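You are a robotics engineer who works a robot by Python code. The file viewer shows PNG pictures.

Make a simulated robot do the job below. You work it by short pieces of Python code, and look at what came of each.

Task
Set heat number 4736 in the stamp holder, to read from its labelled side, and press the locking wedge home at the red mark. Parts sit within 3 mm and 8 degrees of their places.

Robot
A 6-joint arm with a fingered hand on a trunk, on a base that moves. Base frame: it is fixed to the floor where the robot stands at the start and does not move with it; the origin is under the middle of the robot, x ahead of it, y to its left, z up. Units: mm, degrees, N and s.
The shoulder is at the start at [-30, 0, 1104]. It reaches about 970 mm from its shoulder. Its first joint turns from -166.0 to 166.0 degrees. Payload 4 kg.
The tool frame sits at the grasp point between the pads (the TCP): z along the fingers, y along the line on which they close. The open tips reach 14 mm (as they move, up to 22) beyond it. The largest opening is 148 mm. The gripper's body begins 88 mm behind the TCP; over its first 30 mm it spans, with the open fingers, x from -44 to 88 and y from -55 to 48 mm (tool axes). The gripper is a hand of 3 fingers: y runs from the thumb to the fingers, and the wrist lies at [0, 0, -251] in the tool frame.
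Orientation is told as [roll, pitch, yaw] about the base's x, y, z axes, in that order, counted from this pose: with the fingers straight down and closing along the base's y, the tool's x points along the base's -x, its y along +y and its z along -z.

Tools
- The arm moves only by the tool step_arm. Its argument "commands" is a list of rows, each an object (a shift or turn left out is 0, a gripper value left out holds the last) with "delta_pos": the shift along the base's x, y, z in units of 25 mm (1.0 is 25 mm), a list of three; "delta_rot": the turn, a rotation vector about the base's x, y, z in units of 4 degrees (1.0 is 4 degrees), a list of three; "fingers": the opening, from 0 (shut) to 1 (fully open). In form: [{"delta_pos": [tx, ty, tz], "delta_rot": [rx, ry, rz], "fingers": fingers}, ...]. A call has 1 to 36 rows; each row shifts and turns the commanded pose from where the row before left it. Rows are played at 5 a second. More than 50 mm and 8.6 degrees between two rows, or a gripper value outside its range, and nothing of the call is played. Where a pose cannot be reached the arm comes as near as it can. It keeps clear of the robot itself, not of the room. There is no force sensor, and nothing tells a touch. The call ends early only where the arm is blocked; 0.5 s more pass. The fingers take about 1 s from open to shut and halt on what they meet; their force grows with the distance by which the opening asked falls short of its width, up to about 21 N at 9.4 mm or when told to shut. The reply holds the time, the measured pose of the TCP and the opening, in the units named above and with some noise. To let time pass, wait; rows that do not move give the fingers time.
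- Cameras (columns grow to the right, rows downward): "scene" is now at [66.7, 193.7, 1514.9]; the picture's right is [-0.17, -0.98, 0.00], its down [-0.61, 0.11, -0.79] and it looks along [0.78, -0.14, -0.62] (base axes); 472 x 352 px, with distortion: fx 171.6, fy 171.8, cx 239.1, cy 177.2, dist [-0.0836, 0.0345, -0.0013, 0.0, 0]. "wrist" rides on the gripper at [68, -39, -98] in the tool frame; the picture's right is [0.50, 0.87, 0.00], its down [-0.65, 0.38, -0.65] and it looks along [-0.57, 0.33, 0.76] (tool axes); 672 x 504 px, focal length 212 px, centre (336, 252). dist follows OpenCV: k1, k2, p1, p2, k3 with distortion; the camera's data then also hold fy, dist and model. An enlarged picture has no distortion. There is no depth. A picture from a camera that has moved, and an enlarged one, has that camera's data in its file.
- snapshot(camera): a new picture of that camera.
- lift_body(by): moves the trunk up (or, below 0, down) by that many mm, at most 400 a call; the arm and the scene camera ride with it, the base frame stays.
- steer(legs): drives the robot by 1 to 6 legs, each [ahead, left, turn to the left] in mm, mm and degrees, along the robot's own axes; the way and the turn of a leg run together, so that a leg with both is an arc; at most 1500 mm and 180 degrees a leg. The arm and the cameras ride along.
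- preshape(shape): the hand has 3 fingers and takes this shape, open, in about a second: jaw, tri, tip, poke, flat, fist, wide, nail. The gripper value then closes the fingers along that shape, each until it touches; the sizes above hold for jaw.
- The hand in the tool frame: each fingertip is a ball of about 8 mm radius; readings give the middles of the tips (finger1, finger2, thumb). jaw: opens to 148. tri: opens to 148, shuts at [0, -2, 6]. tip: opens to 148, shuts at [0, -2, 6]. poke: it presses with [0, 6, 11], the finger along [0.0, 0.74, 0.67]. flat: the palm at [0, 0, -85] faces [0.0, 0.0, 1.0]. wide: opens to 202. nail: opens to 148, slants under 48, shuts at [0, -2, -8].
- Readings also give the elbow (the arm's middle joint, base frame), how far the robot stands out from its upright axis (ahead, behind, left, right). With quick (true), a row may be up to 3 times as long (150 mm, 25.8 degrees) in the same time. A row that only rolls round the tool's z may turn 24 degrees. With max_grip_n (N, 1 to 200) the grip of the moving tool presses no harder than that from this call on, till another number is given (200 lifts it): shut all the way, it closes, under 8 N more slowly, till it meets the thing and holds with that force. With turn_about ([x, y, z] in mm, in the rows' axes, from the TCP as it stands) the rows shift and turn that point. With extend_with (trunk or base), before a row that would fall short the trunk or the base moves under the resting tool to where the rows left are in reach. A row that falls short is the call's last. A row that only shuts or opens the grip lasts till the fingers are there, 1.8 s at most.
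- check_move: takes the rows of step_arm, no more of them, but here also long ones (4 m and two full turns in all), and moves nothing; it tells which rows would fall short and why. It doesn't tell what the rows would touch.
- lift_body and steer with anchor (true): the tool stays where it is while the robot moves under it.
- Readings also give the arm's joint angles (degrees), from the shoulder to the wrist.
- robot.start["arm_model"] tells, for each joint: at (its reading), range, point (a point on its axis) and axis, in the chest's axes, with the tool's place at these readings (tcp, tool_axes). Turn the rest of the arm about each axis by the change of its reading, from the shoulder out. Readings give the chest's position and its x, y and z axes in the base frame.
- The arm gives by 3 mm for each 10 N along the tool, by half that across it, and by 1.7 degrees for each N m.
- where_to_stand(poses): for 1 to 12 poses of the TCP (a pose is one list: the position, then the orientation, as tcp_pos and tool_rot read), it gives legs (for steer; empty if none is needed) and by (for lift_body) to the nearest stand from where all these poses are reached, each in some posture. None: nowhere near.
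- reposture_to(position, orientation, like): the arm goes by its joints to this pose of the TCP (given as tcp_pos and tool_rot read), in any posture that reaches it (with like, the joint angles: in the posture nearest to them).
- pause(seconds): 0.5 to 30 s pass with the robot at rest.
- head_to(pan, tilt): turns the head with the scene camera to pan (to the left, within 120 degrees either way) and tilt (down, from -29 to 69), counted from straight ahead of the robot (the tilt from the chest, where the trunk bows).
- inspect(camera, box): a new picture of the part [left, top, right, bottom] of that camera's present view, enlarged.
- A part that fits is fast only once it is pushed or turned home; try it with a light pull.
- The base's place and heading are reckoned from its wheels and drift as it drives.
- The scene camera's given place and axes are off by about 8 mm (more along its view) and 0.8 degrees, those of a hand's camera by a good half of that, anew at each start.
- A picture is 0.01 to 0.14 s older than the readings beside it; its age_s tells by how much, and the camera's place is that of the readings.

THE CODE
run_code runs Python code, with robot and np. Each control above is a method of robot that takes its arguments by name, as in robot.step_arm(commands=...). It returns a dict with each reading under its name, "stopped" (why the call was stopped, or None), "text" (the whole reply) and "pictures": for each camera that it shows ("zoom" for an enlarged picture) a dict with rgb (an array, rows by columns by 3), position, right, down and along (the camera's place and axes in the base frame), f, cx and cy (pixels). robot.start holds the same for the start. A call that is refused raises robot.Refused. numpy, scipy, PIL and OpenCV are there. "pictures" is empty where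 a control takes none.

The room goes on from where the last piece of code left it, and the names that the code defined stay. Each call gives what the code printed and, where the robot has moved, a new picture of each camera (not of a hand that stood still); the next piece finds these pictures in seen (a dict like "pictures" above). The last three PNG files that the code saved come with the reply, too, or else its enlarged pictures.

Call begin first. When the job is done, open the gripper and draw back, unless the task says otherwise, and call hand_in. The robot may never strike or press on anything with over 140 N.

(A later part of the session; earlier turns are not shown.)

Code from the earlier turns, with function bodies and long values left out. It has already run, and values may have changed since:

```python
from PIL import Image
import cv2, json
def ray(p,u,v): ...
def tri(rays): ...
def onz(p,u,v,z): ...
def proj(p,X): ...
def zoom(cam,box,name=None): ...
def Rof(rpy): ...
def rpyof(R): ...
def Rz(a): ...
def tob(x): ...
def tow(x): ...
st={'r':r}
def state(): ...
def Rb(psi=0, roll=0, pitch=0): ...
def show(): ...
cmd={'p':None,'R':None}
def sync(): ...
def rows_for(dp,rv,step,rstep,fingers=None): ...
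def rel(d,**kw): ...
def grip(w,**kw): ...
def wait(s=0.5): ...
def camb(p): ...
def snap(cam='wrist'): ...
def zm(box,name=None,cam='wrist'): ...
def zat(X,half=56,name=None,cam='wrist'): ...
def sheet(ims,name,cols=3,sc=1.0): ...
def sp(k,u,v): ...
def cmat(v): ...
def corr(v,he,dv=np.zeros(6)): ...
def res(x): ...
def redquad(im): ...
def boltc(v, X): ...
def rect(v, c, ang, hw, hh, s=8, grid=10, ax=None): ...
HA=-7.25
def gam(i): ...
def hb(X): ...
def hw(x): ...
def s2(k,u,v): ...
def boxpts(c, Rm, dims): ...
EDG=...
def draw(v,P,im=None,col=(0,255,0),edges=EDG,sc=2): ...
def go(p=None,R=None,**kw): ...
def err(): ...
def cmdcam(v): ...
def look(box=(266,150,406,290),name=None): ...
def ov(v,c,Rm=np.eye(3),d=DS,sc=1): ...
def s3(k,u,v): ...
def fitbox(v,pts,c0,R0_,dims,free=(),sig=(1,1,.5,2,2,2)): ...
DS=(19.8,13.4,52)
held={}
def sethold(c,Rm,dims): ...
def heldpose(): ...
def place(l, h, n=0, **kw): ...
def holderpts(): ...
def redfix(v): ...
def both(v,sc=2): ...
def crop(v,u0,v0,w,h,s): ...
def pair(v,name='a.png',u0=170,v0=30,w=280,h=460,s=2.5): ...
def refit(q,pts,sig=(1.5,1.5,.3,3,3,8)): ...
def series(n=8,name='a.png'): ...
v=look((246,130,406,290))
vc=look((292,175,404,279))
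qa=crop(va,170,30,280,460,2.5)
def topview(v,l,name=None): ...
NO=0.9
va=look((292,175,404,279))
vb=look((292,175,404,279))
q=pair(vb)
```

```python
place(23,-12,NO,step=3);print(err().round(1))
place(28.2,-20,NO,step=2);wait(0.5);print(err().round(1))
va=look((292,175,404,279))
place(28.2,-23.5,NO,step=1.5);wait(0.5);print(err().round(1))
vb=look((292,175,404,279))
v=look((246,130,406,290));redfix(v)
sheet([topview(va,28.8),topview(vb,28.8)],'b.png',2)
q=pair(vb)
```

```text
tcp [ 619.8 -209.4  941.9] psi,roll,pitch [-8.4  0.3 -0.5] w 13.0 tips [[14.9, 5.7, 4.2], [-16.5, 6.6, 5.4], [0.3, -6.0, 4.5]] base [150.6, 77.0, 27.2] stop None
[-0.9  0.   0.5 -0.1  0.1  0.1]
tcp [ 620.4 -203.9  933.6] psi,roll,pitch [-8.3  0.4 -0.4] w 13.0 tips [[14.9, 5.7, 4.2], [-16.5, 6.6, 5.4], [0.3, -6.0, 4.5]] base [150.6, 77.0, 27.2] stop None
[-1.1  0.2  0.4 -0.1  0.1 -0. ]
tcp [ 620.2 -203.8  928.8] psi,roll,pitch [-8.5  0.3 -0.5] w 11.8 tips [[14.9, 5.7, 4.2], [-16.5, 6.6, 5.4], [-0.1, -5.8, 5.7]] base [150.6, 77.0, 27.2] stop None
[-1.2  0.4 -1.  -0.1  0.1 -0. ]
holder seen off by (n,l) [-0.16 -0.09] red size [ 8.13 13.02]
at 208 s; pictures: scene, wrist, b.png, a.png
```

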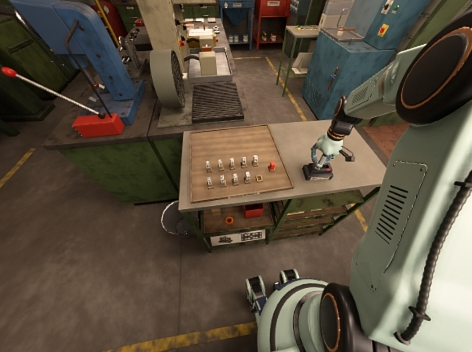

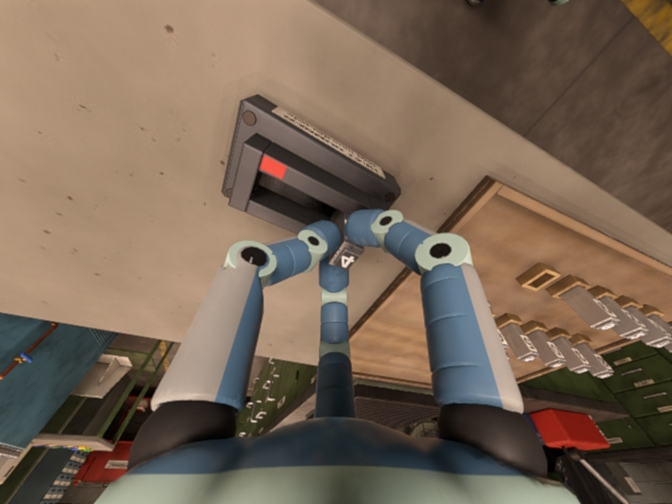

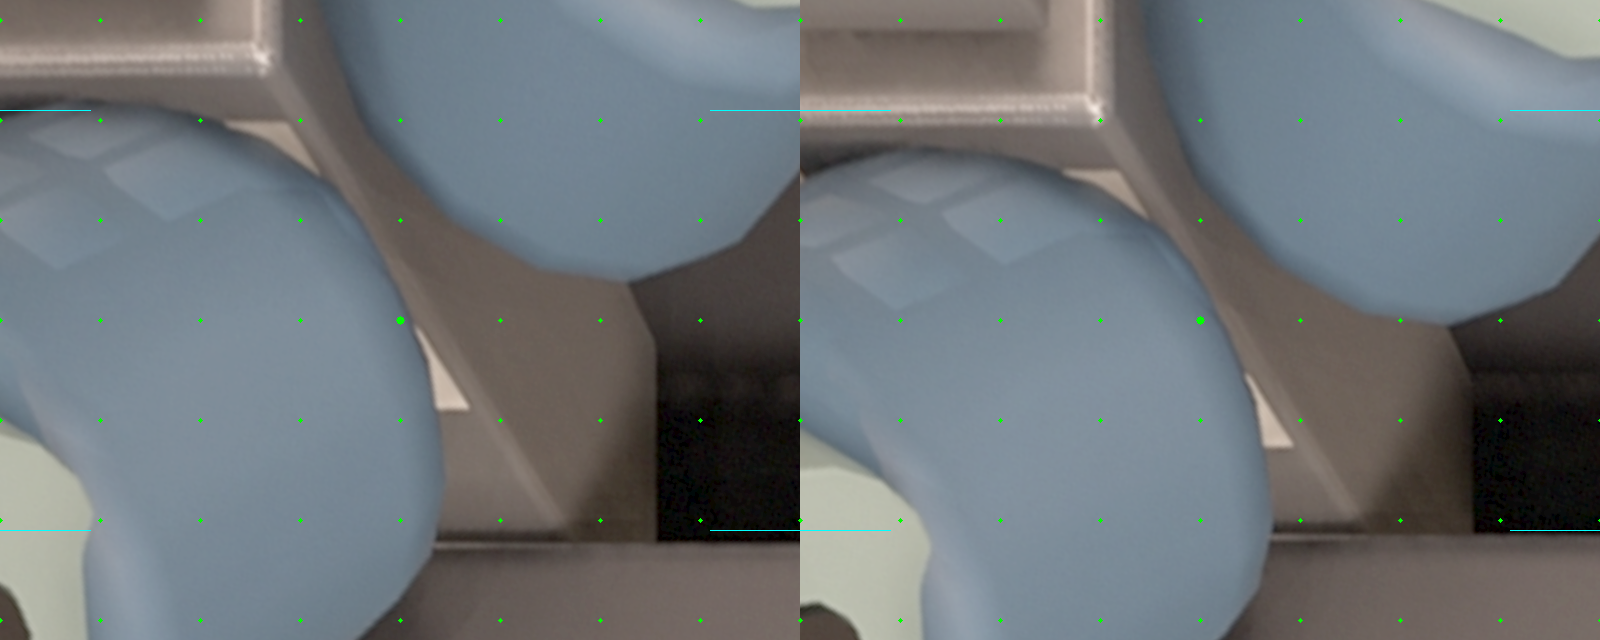

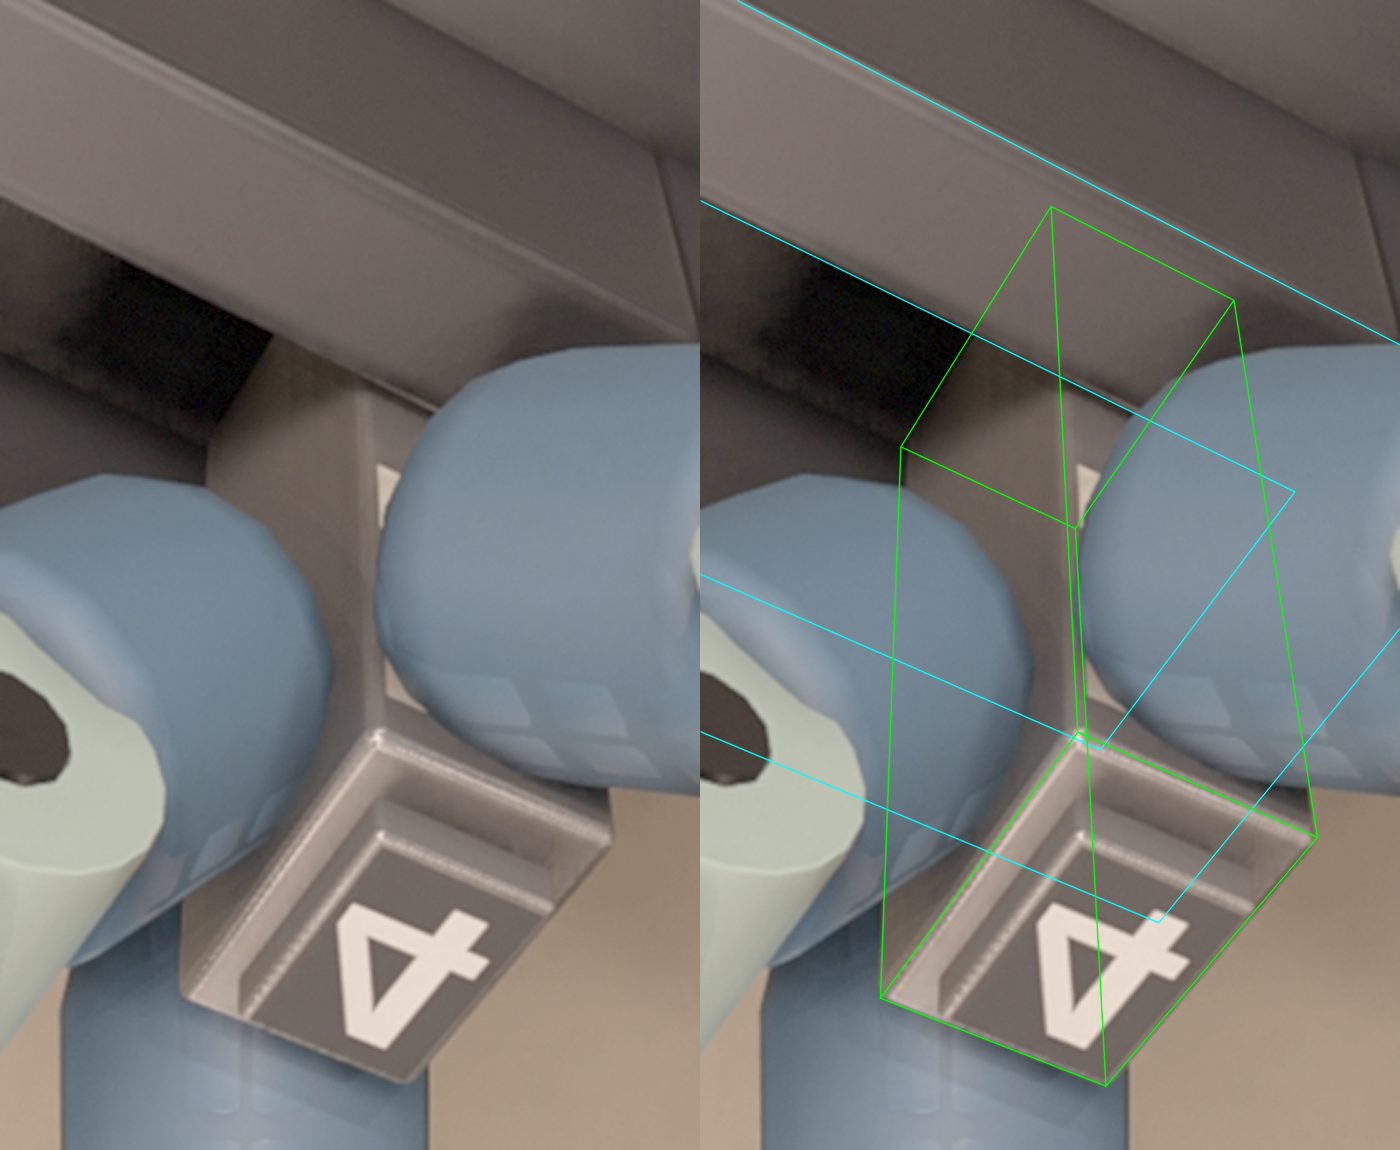

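```python
place(28.4,-24.5,NO-0.3,step=1.5);wait(0.5);print(err().round(1))
vb=look((292,175,404,279))
def release():
    st['r']=robot.step_arm(commands=[{'fingers':f} for f in(0.08,0.11,0.14,0.17,0.2,0.23,0.27)]);wait(0.5);show()
release()
vc=look((292,175,404,279))
sheet([both(crop(x,170,30,280,460,2.5),1) for x in(vb,vc)],'b.png',2)
rel([0,0,30],step=8);wait(0.6)
v=look((246,130,406,290));redfix(v)
SL=[28.8,14.4,0,-14.4,-28.8]
ZT=-23.8+52
def slots(v,ls,zs=None,sc=2):
    im=draw(v,holderpts(),col=(0,255,255),edges=EDG[:8],sc=sc)
    for i,l in enumerate(ls):
        draw(v,boxpts(hw([0,l,ZT if zs is None else zs[i]]),Rz(HA),DS),im,edges=EDG[:4],sc=sc)
    return im
Image.fromarray(slots(v,SL[:1])).save('a.png')
```

```text
tcp [ 620.2 -203.9  928.8] psi,roll,pitch [-8.5  0.3 -0.5] w 11.8 tips [[14.9, 5.7, 4.2], [-16.5, 6.6, 5.4], [-0.1, -5.8, 5.7]] base [150.6, 77.0, 27.2] stop None
[-1.   0.2 -0.4 -0.1  0.1  0.3]
tcp [ 620.1 -203.8  928.5] psi,roll,pitch [-8.4  0.3 -0.5] w 40.9 tips [[23.4, 13.9, 6.1], [-23.3, 14.2, 5.6], [0.1, -27.5, 6.1]] base [150.6, 77.0, 27.2] stop None
tcp [ 620.6 -205.2  958.1] psi,roll,pitch [-8.4  0.3 -0.6] w 40.9 tips [[23.4, 13.9, 6.1], [-23.3, 14.2, 5.6], [0.1, -27.5, 6.1]] base [150.6, 77.0, 27.2] stop None
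holder seen off by (n,l) [0.09 0.93] red size [ 8.19 13.09]
at 213 s; pictures: scene, wrist, b.png, a.png
```

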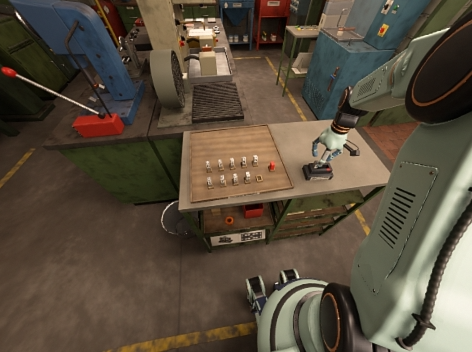

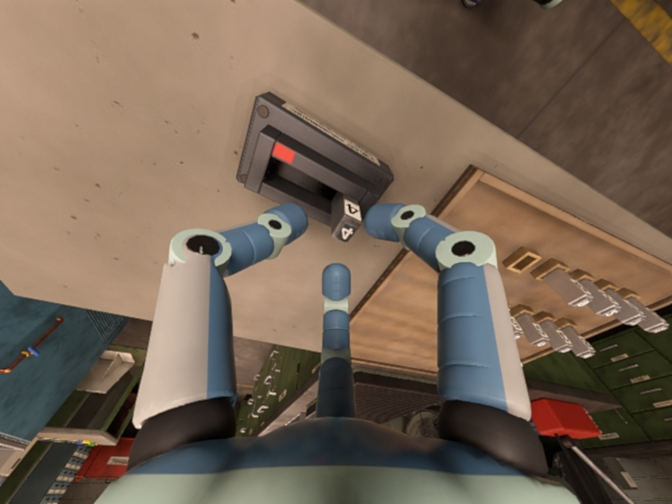

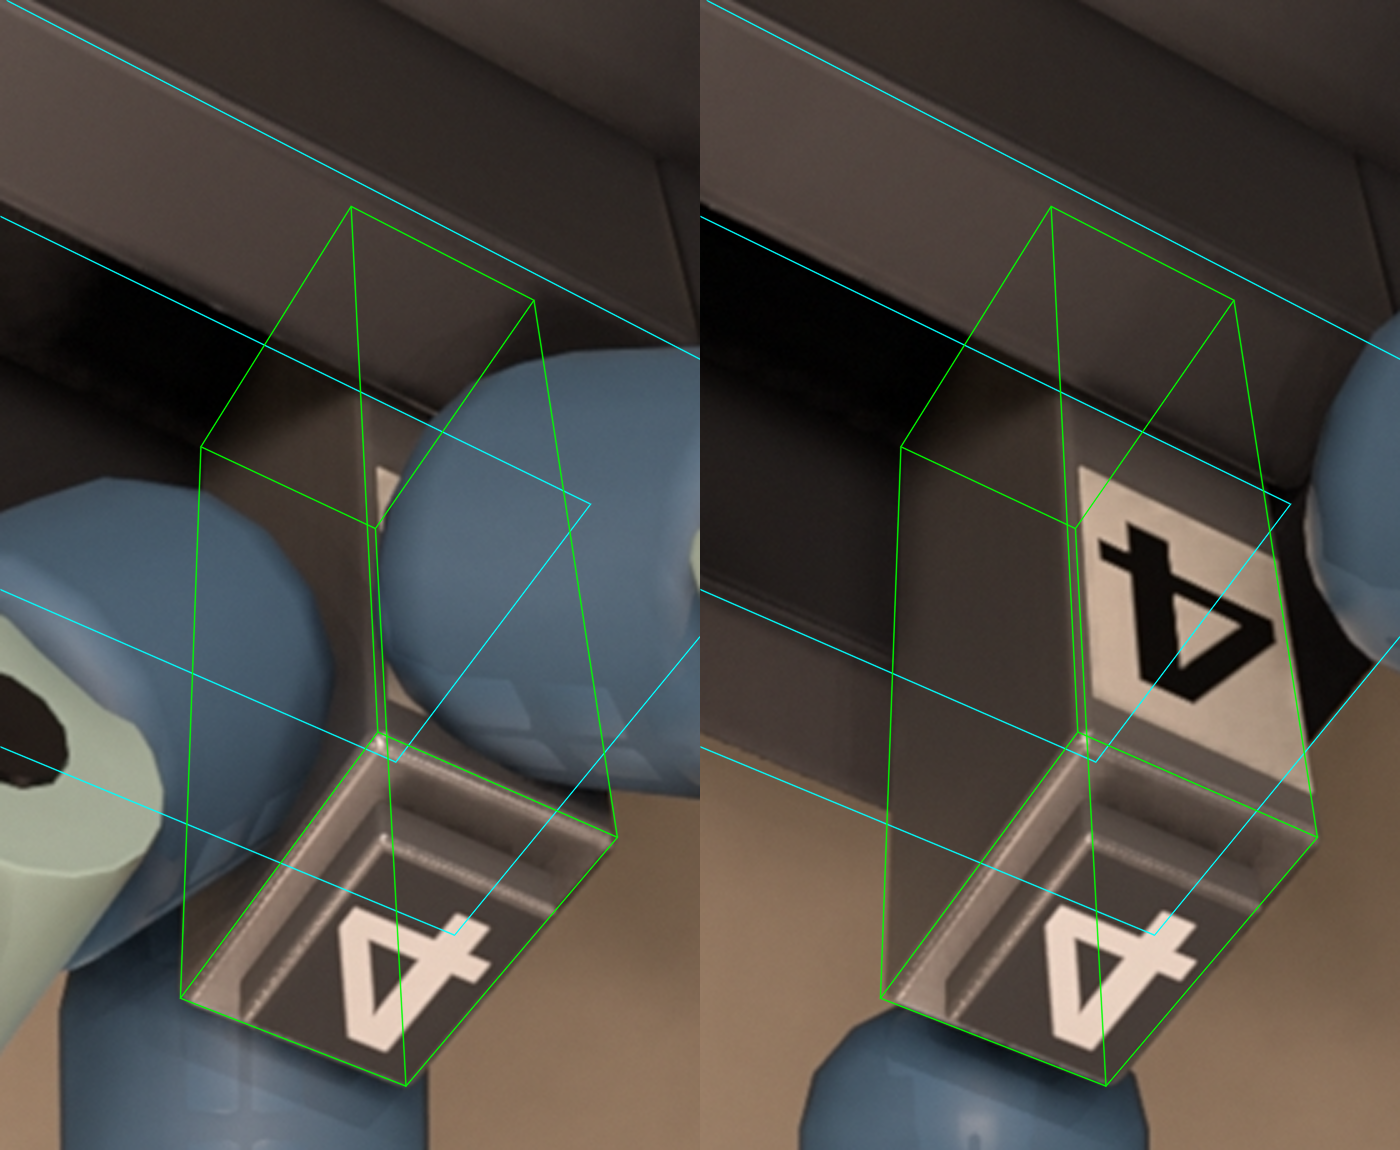

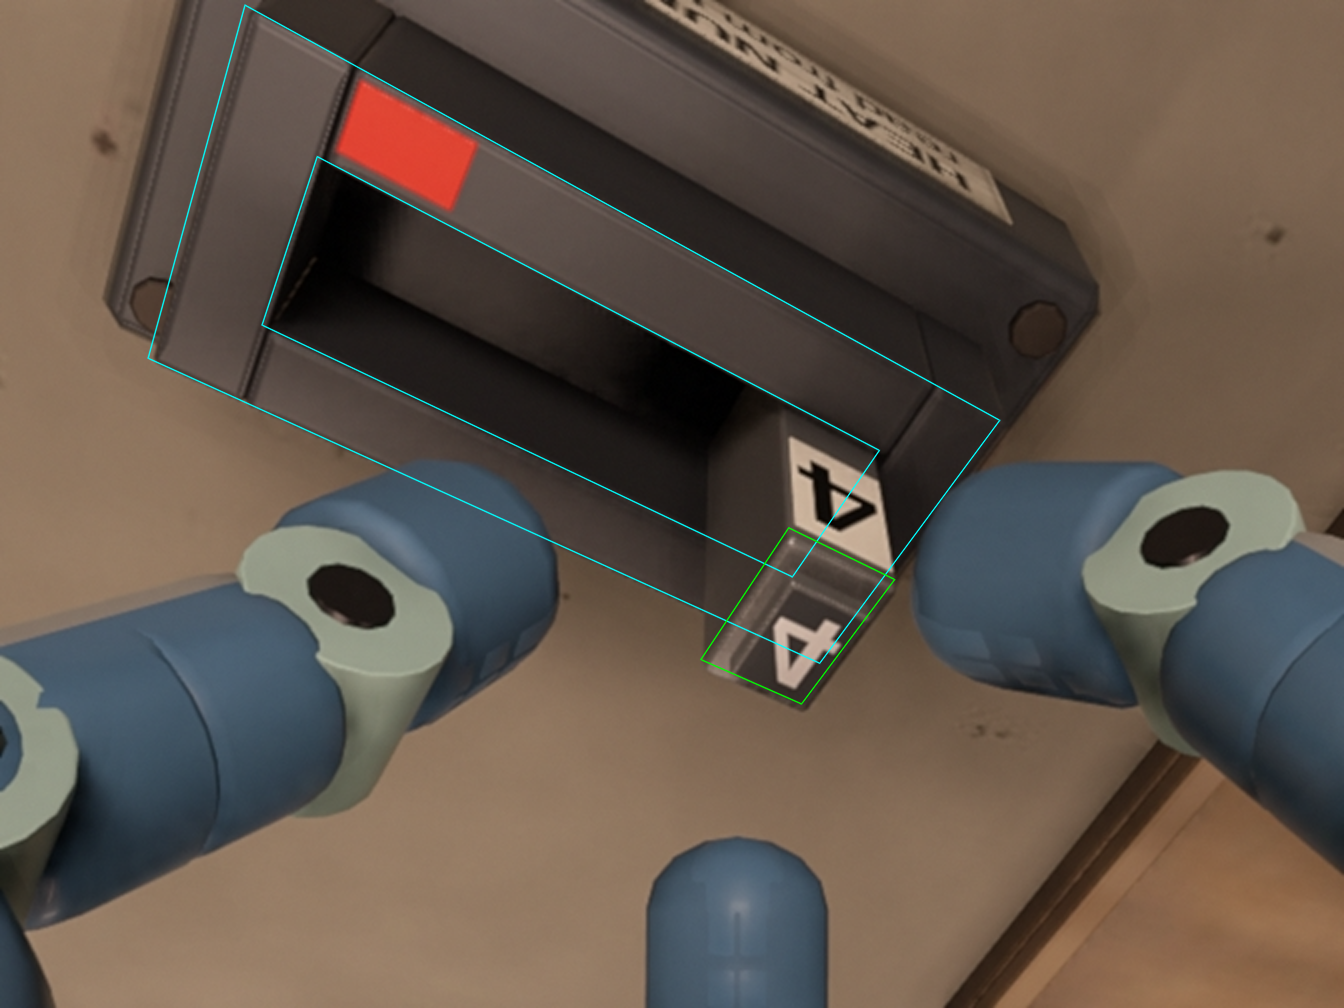

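```python
ZT=-23.3+52
def hover(S,z=940):
    go([cmd['p'][0],cmd['p'][1],max(cmd['p'][2],995)],step=20,quiet=True)
    go([S[0],S[1]-8.5,995],Rb(0),step=30,fingers=0.27,quiet=True)
    go([S[0],S[1]-8.5,z],step=12);wait(0.7)
    v=look((292,160,404,264))
    im=gam(rect(v,S,0,15,15,20,5))
    cv2.rectangle(im,(int((15-6.7)*20),int((15-9.9)*20)),(int((15+6.7)*20),int((15+9.9)*20)),(0,255,255),1)
    sheet([v['rgb'],im],'a.png',2);return v
S7=np.array([626.5,199.5,914.2])
v=hover(S7)
```

```text
tcp [624.6 192.4 940.9] psi,roll,pitch [ 0.1 -0.   0.4] w 40.9 tips [[23.4, 13.9, 6.1], [-23.3, 14.2, 5.6], [0.1, -27.5, 6.1]] base [150.6, 77.0, 27.2] stop None
at 220 s; pictures: scene, wrist, a.png
```

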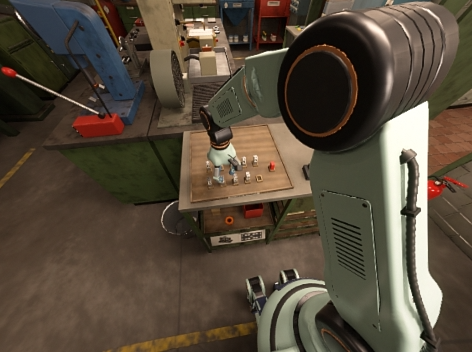

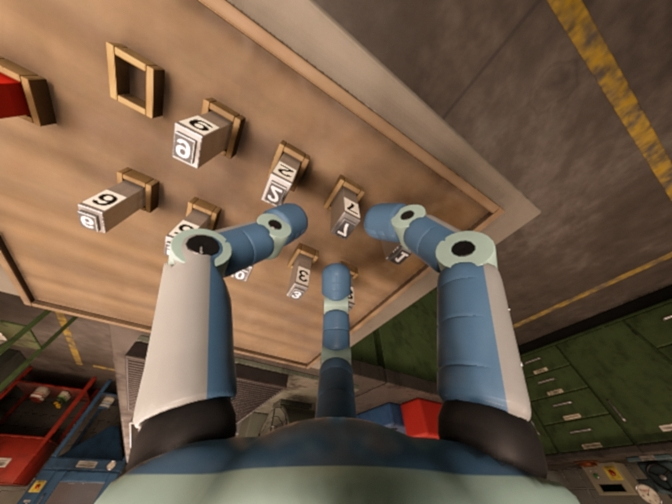

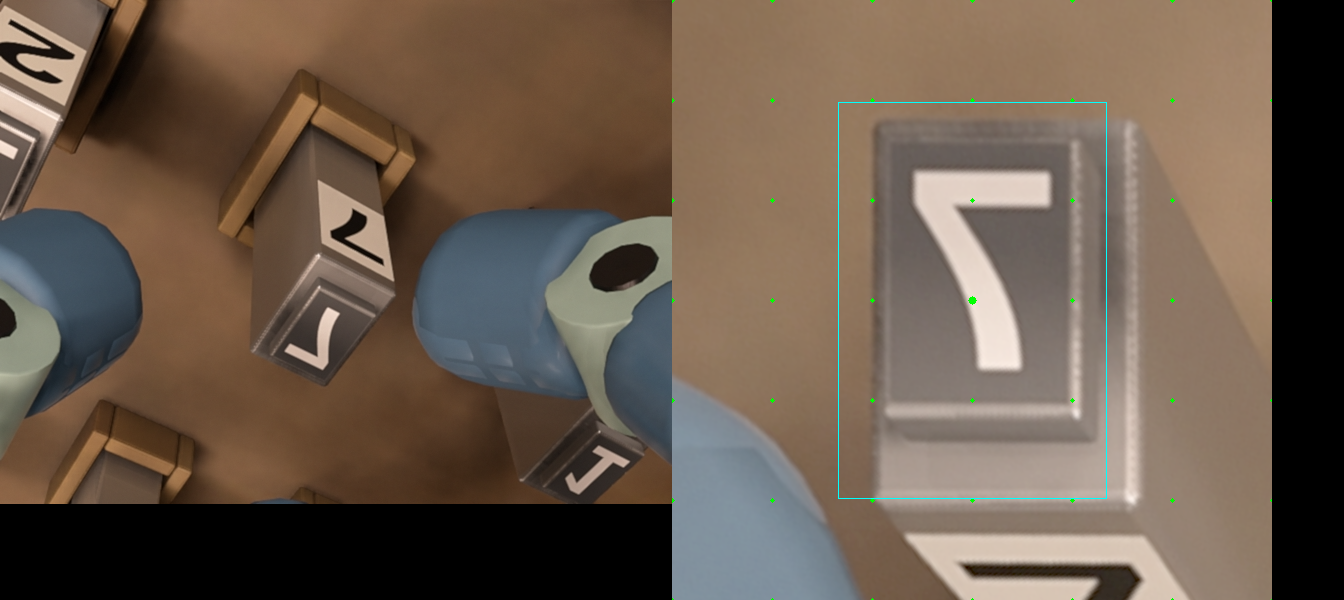

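```python
def pick(S,dims,c=8.2,dz=4.2,N=10):
    go([S[0],S[1]-c,S[2]-dz],step=6);wait(0.6)
    v0=look((292,175,404,279))
    sethold(S,np.eye(3),dims)
    grip(0.0,max_grip_n=N);wait(1);show()
    v1=look((292,175,404,279))
    rel([0,0,8],step=4,quiet=True);rel([0,0,22],step=6,quiet=True);wait(2);show()
    v2=look((292,175,404,279))
    sheet([draw(x,boxpts(S,np.eye(3),dims),sc=1) for x in (crop(v0,170,30,280,460,2),crop(v1,170,30,280,460,2))],'b.png',2)
    return pair(v2)
S7=np.array([626.1,198.0,914.2])
q=pick(S7,DS)
```

```text
tcp [626.3 189.3 910.4] psi,roll,pitch [ 0.1 -0.   0.4] w 40.9 tips [[23.4, 13.9, 6.1], [-23.3, 14.2, 5.6], [0.1, -27.5, 6.1]] base [150.6, 77.0, 27.2] stop None
tcp [624.5 190.2 910.7] psi,roll,pitch [ 0.1 -0.   0.4] w 11.5 tips [[14.7, 7.6, 5.9], [-16.5, 8.0, 4.1], [-0.6, -5.6, 4.0]] base [150.6, 77.0, 27.2] stop None
tcp [624.5 190.2 910.8] psi,roll,pitch [ 0.1 -0.   0.4] w 10.8 tips [[15.3, 7.0, 4.7], [-16.5, 8.0, 4.1], [0.4, -4.1, 4.4]] base [150.6, 77.0, 27.2] stop None
tcp [625.5 189.9 941. ] psi,roll,pitch [ 0.1 -0.1  0.4] w 10.8 tips [[15.3, 7.0, 4.7], [-16.5, 8.0, 4.1], [0.4, -4.1, 4.4]] base [150.6, 77.0, 27.2] stop None
at 229 s; pictures: scene, wrist, b.png, a.png
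```

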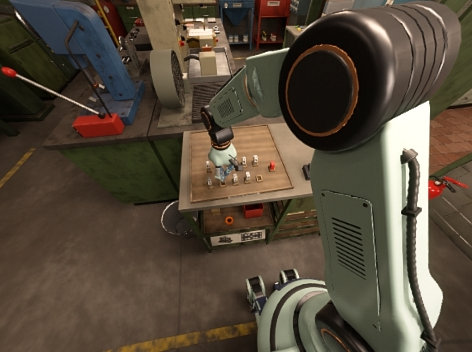

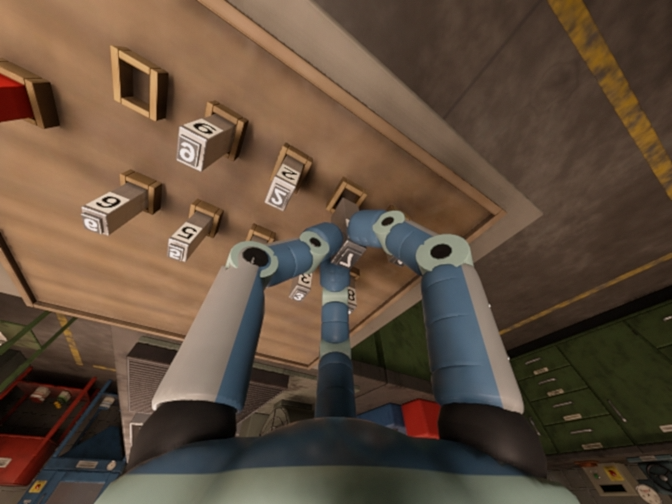

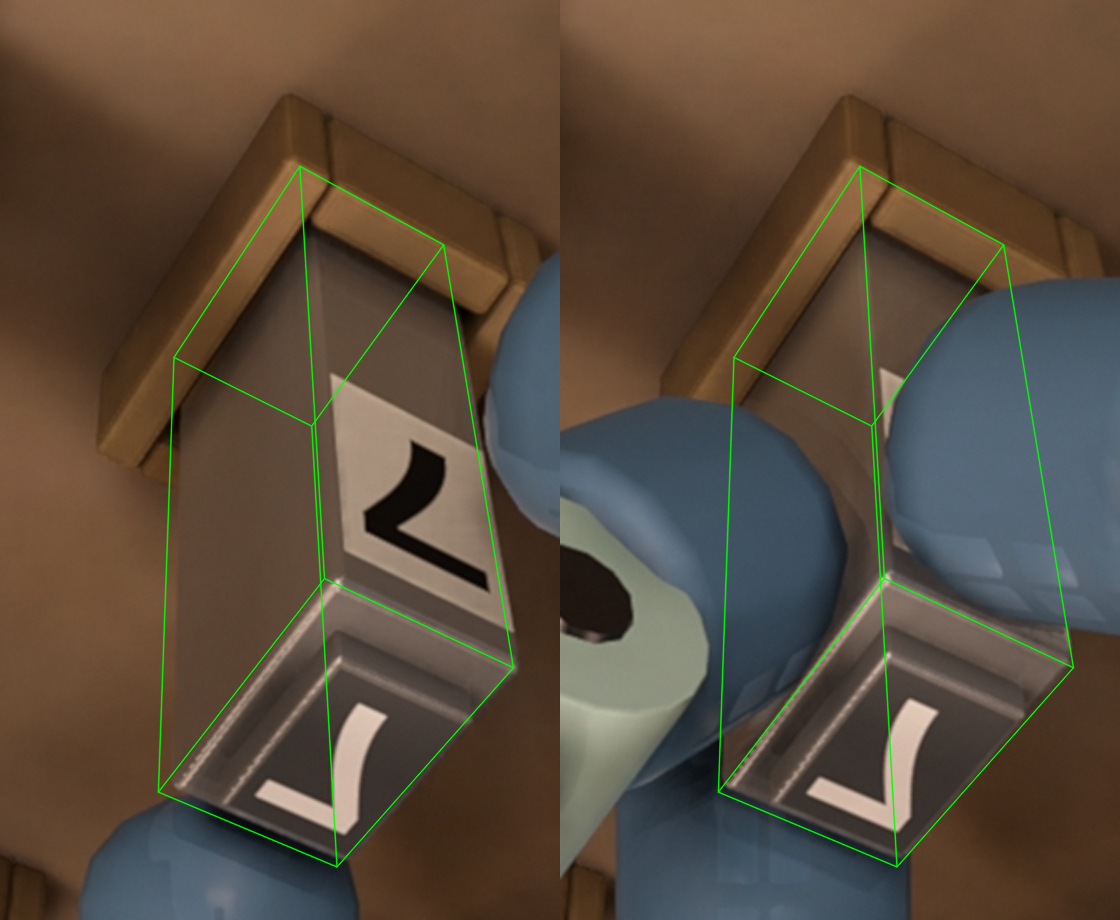

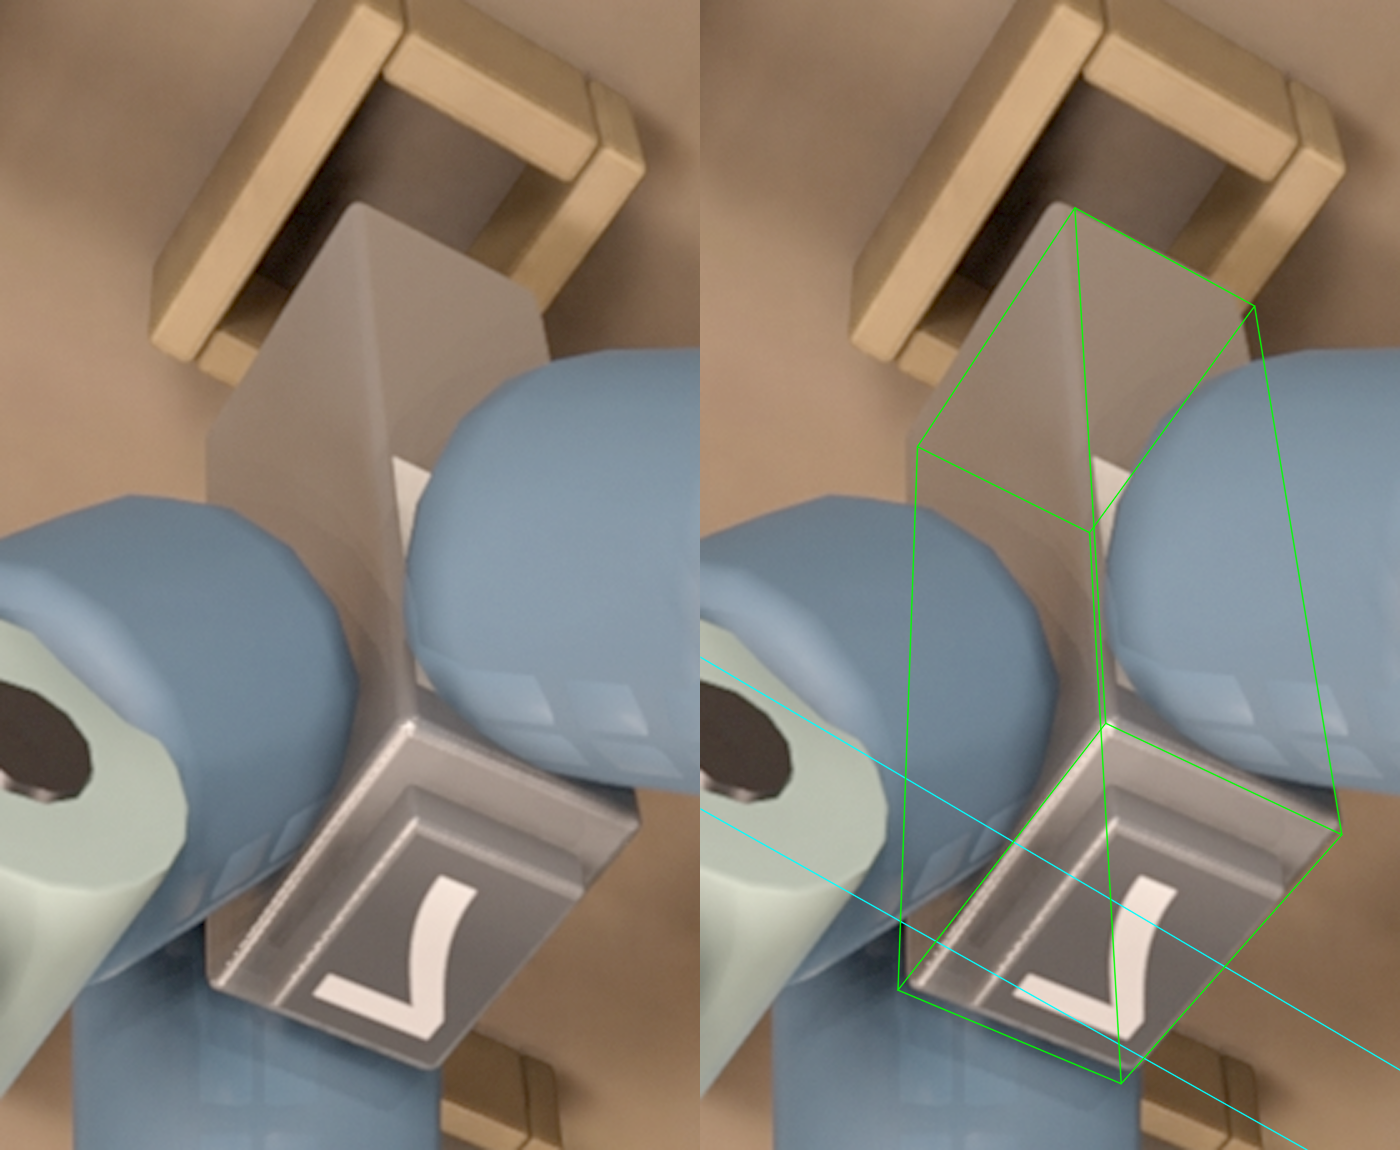

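```python
held['c'][2]+=0.6
refit(q,dict(bFR=(357,199),bFL=(535,294),bBR=(206,436),tFR=(410,720),tFL=(642,823),tBR=(206,984),tBL=(433,1073)))
def carry(l):
    go([cmd['p'][0],cmd['p'][1],1000],step=15,quiet=True)
    place(l,47,0.6,step=20,quiet=True)
    place(l,15,0.6,step=8,quiet=True)
    place(l,3,0.6,step=4);wait(2.5);show()
    v=look((246,130,406,290));redfix(v)
    v2=look((292,175,404,279));topview(v2,l,'b.png')
    return pair(v2)
q=carry(8)
```

```text
fit dpos [ 0.1   0.49 -0.31] rot [-1.56 -0.14  0.68] dims [] rms 2.01
bottom in holder [-45.83 419.4  -14.19] rot [-1.55 -0.24  7.92]
tcp [ 620.1 -225.8  955.8] psi,roll,pitch [-7.8  1.4 -0.1] w 10.5 tips [[15.3, 7.0, 4.7], [-15.8, 7.8, 5.1], [-0.6, -4.7, 4.9]] base [150.6, 77.0, 27.2] stop None
tcp [ 620.1 -225.9  955.5] psi,roll,pitch [-7.8  1.4 -0.1] w 10.8 tips [[15.3, 7.0, 4.7], [-14.3, 7.3, 5.0], [-0.2, -4.4, 3.8]] base [150.6, 77.0, 27.2] stop None
holder seen off by (n,l) [-1.   -0.62] red size [ 8.22 13.15]
at 240 s; pictures: scene, wrist, b.png, a.png
```

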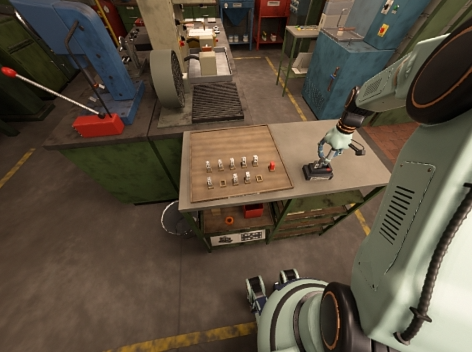

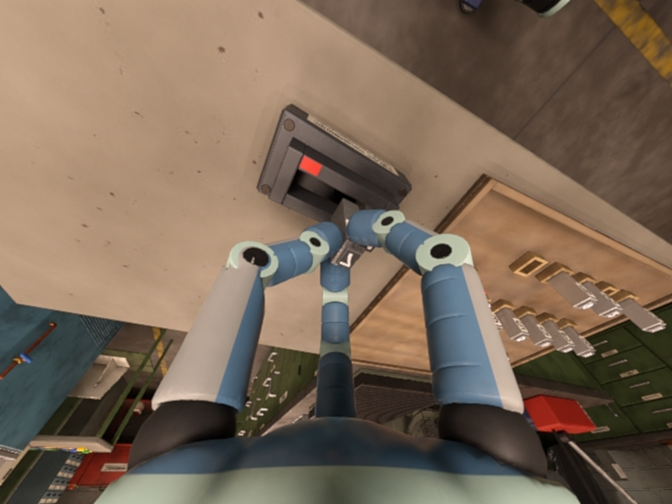

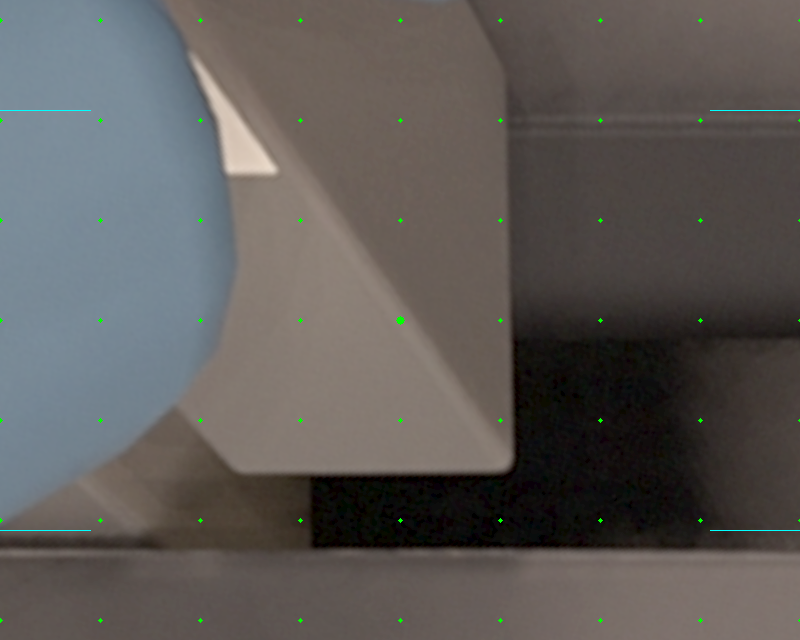

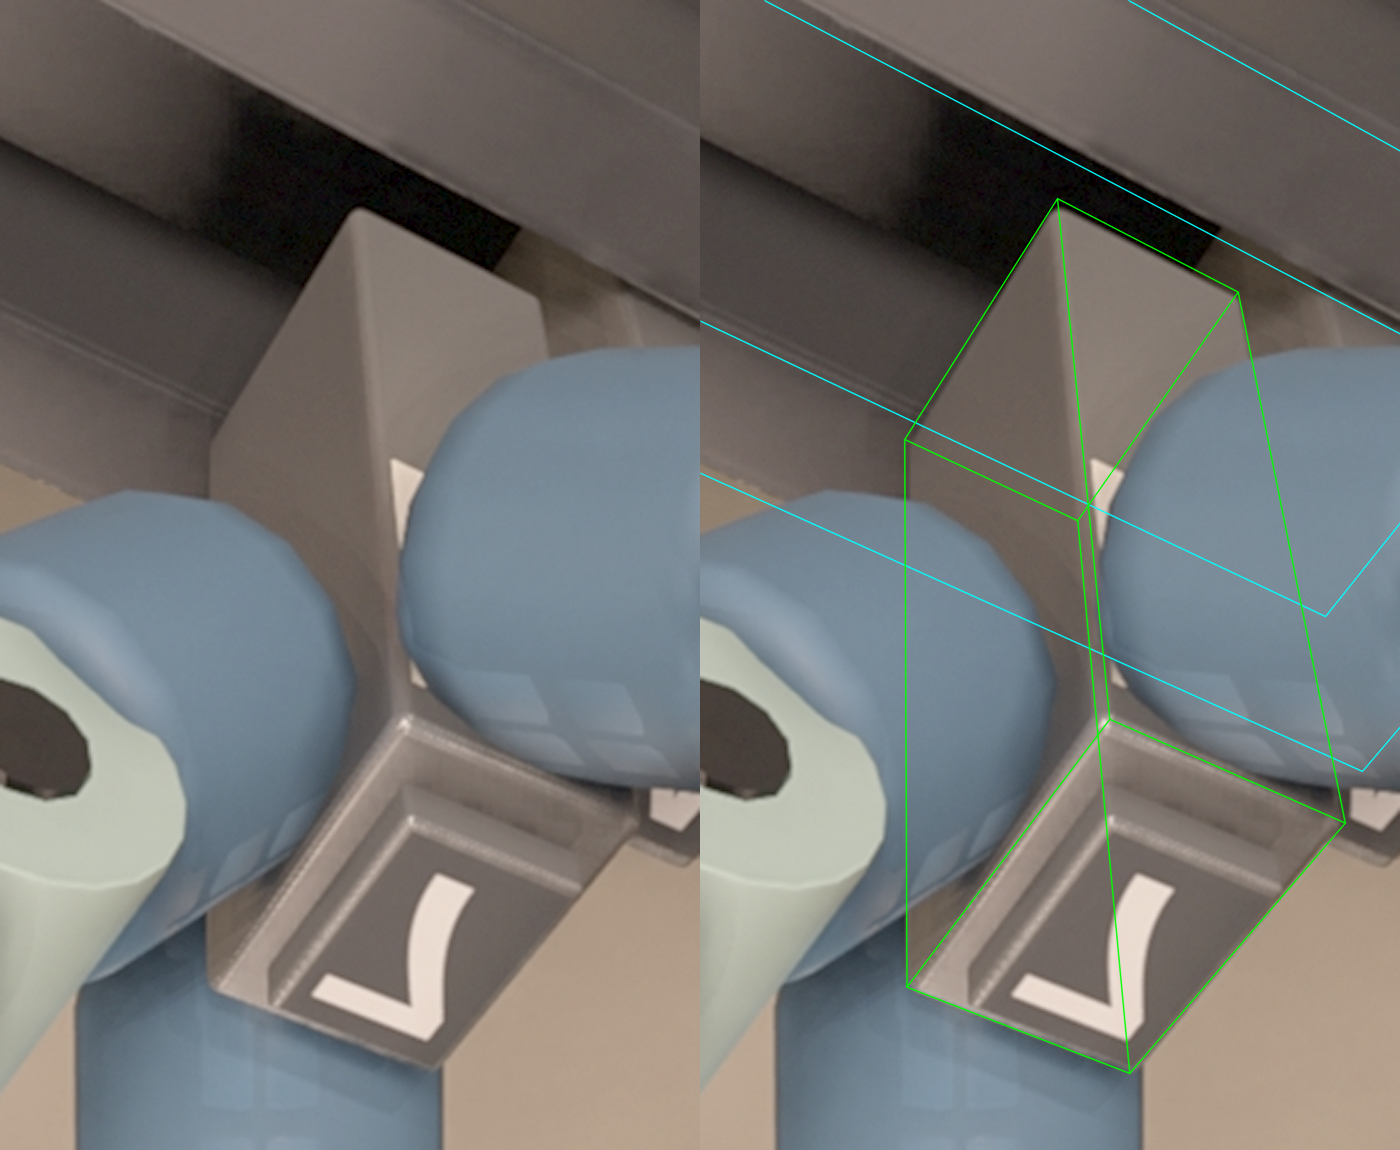

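```python
refit(q,dict(bFR=(356,205),bFL=(540,298),bBR=(209,442),tFR=(404,718),tFL=(641,820),tBR=(207,986),tBL=(434,1072)))
HC=hw([-0.7,-0.4,0])
NO=0.0
place(8,1.3,NO,step=1);wait(0.8)
v=look((246,130,406,290));redfix(v)
v2=look((292,175,404,279));topview(v2,8,'b.png');q=pair(v2)
```

```text
fit dpos [ 0.13  0.01 -0.2 ] rot [ 0.43 -0.29  0.77] dims [] rms 1.63
bottom in holder [0.93 8.44 2.8 ] rot [ 0.46 -0.23  0.77]
tcp [ 618.7 -225.6  953.9] psi,roll,pitch [-8.4  1.5 -0. ] w 10.8 tips [[15.3, 7.0, 4.7], [-14.3, 7.3, 5.0], [-0.2, -4.4, 3.8]] base [150.6, 77.0, 27.2] stop None
holder seen off by (n,l) [-1.02 -0.42] red size [ 8.21 13.19]
at 242 s; pictures: scene, wrist, b.png, a.png
```

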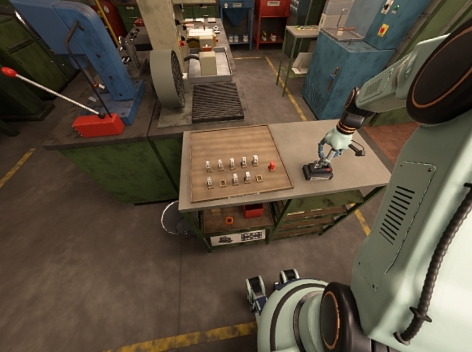

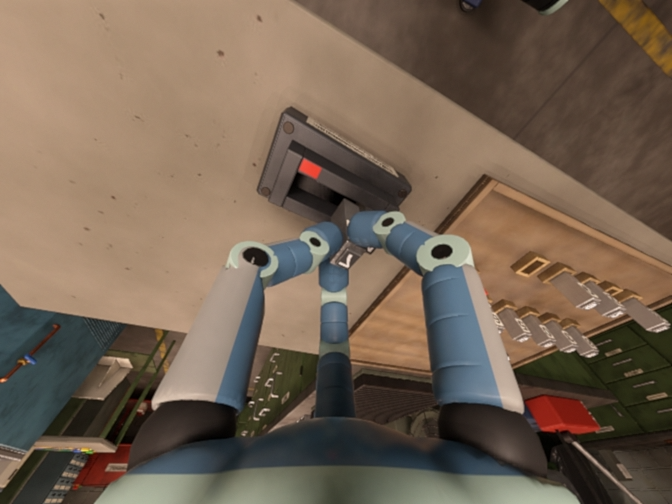

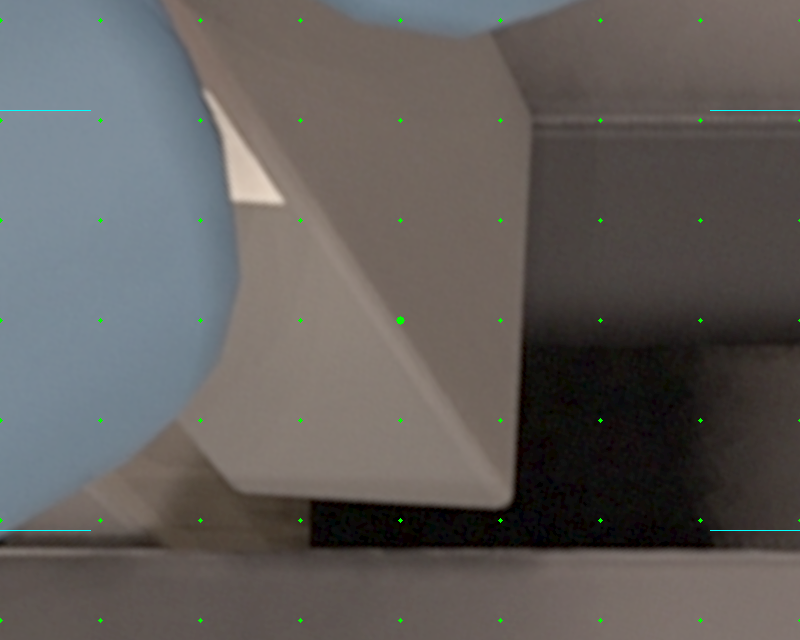

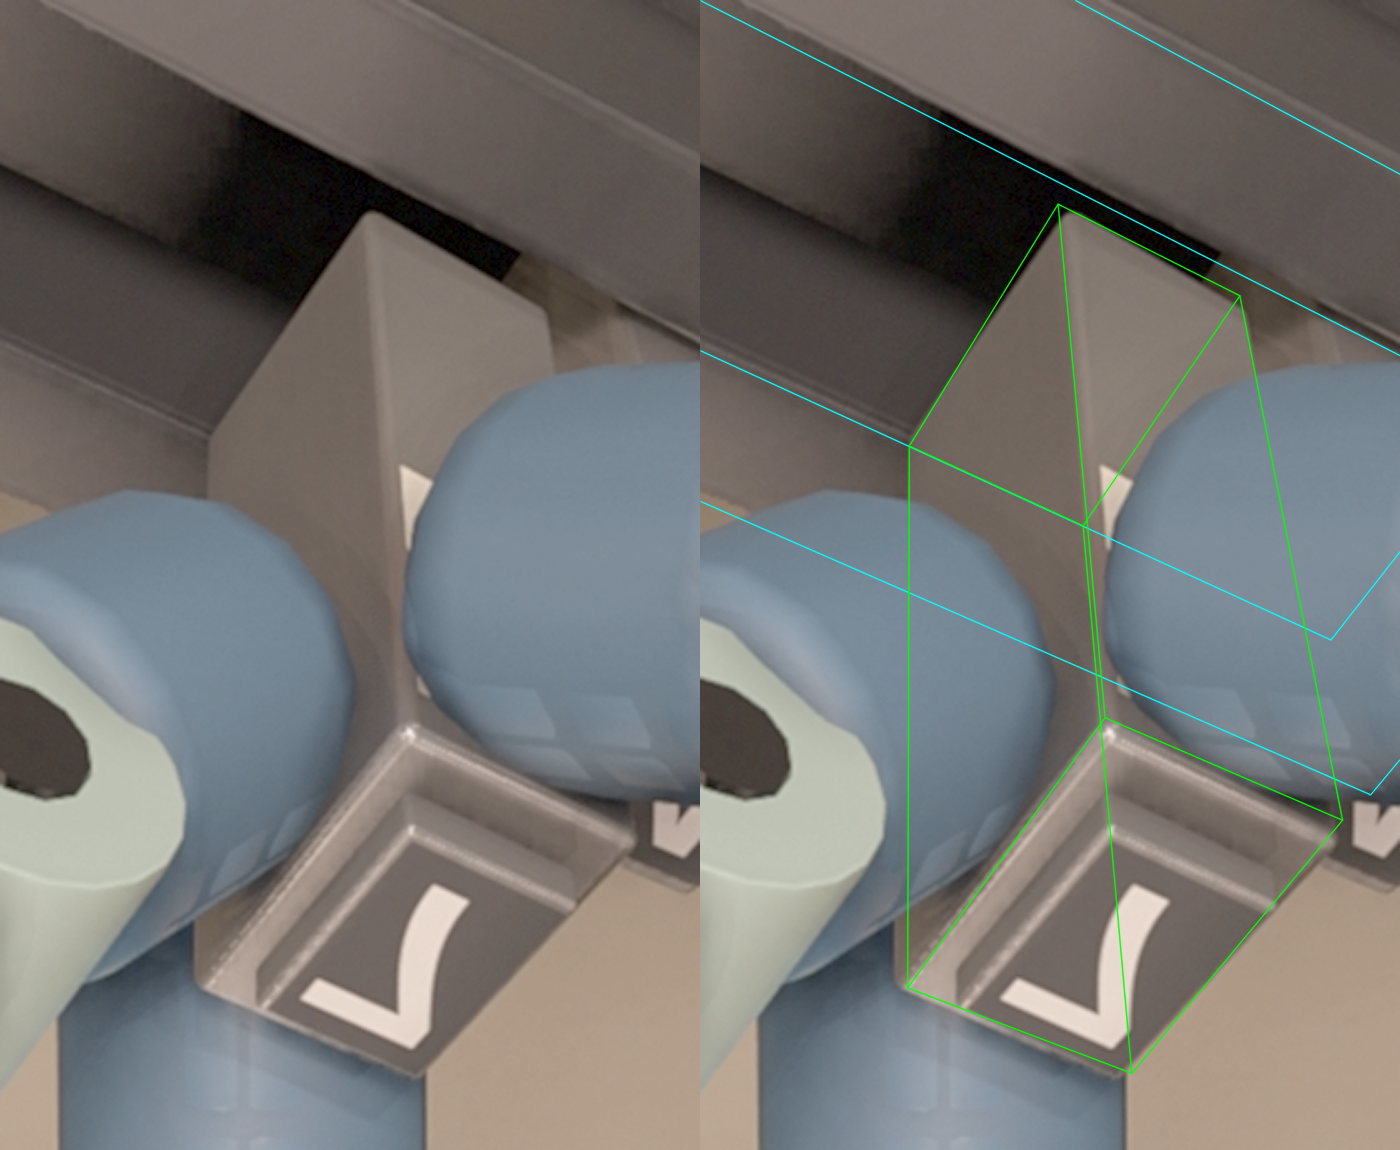

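```python
def gap(v,l):
    im=rect(v,hw([0,l,0]),HA,20,16,20,0).astype(float).mean(2)
    xs=np.arange(330,490,10);e1=[];e2=[]
    for x in xs:
        p=cv2.GaussianBlur(im[:,x-4:x+5].mean(1)[:,None],(1,0),1,sigmaY=2)[:,0];d=np.gradient(p)
        a=420+np.argmin(d[420:570]);b=a+4+np.argmax(d[a+4:590]);e1.append(a);e2.append(b)
    f1=np.polyfit(xs-400,e1,1);f2=np.polyfit(xs-400,e2,1)
    g=(f2[1]-f1[1])/20;tw=-np.degrees(np.arctan(f1[0]))
    print('gap %.2f twist %.1f lip %.2f lipang %.1f'%(g,tw,16-f2[1]/20,-np.degrees(np.arctan(f2[0]))));return g,tw
gap(v2,8);print(err().round(1))
NO=-0.9
place(8,3,NO,step=2);wait(1)
place(8,2,NO,step=2)
for i in range(4):
    wait(0.7);v2=look((292,175,404,279));gap(v2,8)
topview(v2,8,'b.png');q=pair(v2)
```

```text
gap 2.33 twist -3.3 lip -11.45 lipang 0.1
[ 1.4  0.4 -1.7  0.4 -0.2  0.3]
tcp [ 616.7 -225.6  956.6] psi,roll,pitch [-8.4  1.5 -0. ] w 11.3 tips [[14.8, 8.4, 5.0], [-15.6, 7.6, 4.7], [-0.2, -4.4, 3.8]] base [150.6, 77.0, 27.2] stop None
tcp [ 616.7 -225.7  956.2] psi,roll,pitch [-8.4  1.5 -0. ] w 11.3 tips [[14.8, 8.4, 5.0], [-15.6, 7.6, 4.7], [-0.2, -4.4, 3.8]] base [150.6, 77.0, 27.2] stop None
gap 0.92 twist 0.8 lip -11.23 lipang -0.2
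gap 0.95 twist 0.9 lip -11.27 lipang -0.1
gap 1.51 twist -0.7 lip -11.26 lipang 0.0
gap 1.51 twist -0.8 lip -11.25 lipang -0.0
at 246 s; pictures: scene, wrist, b.png, a.png
```

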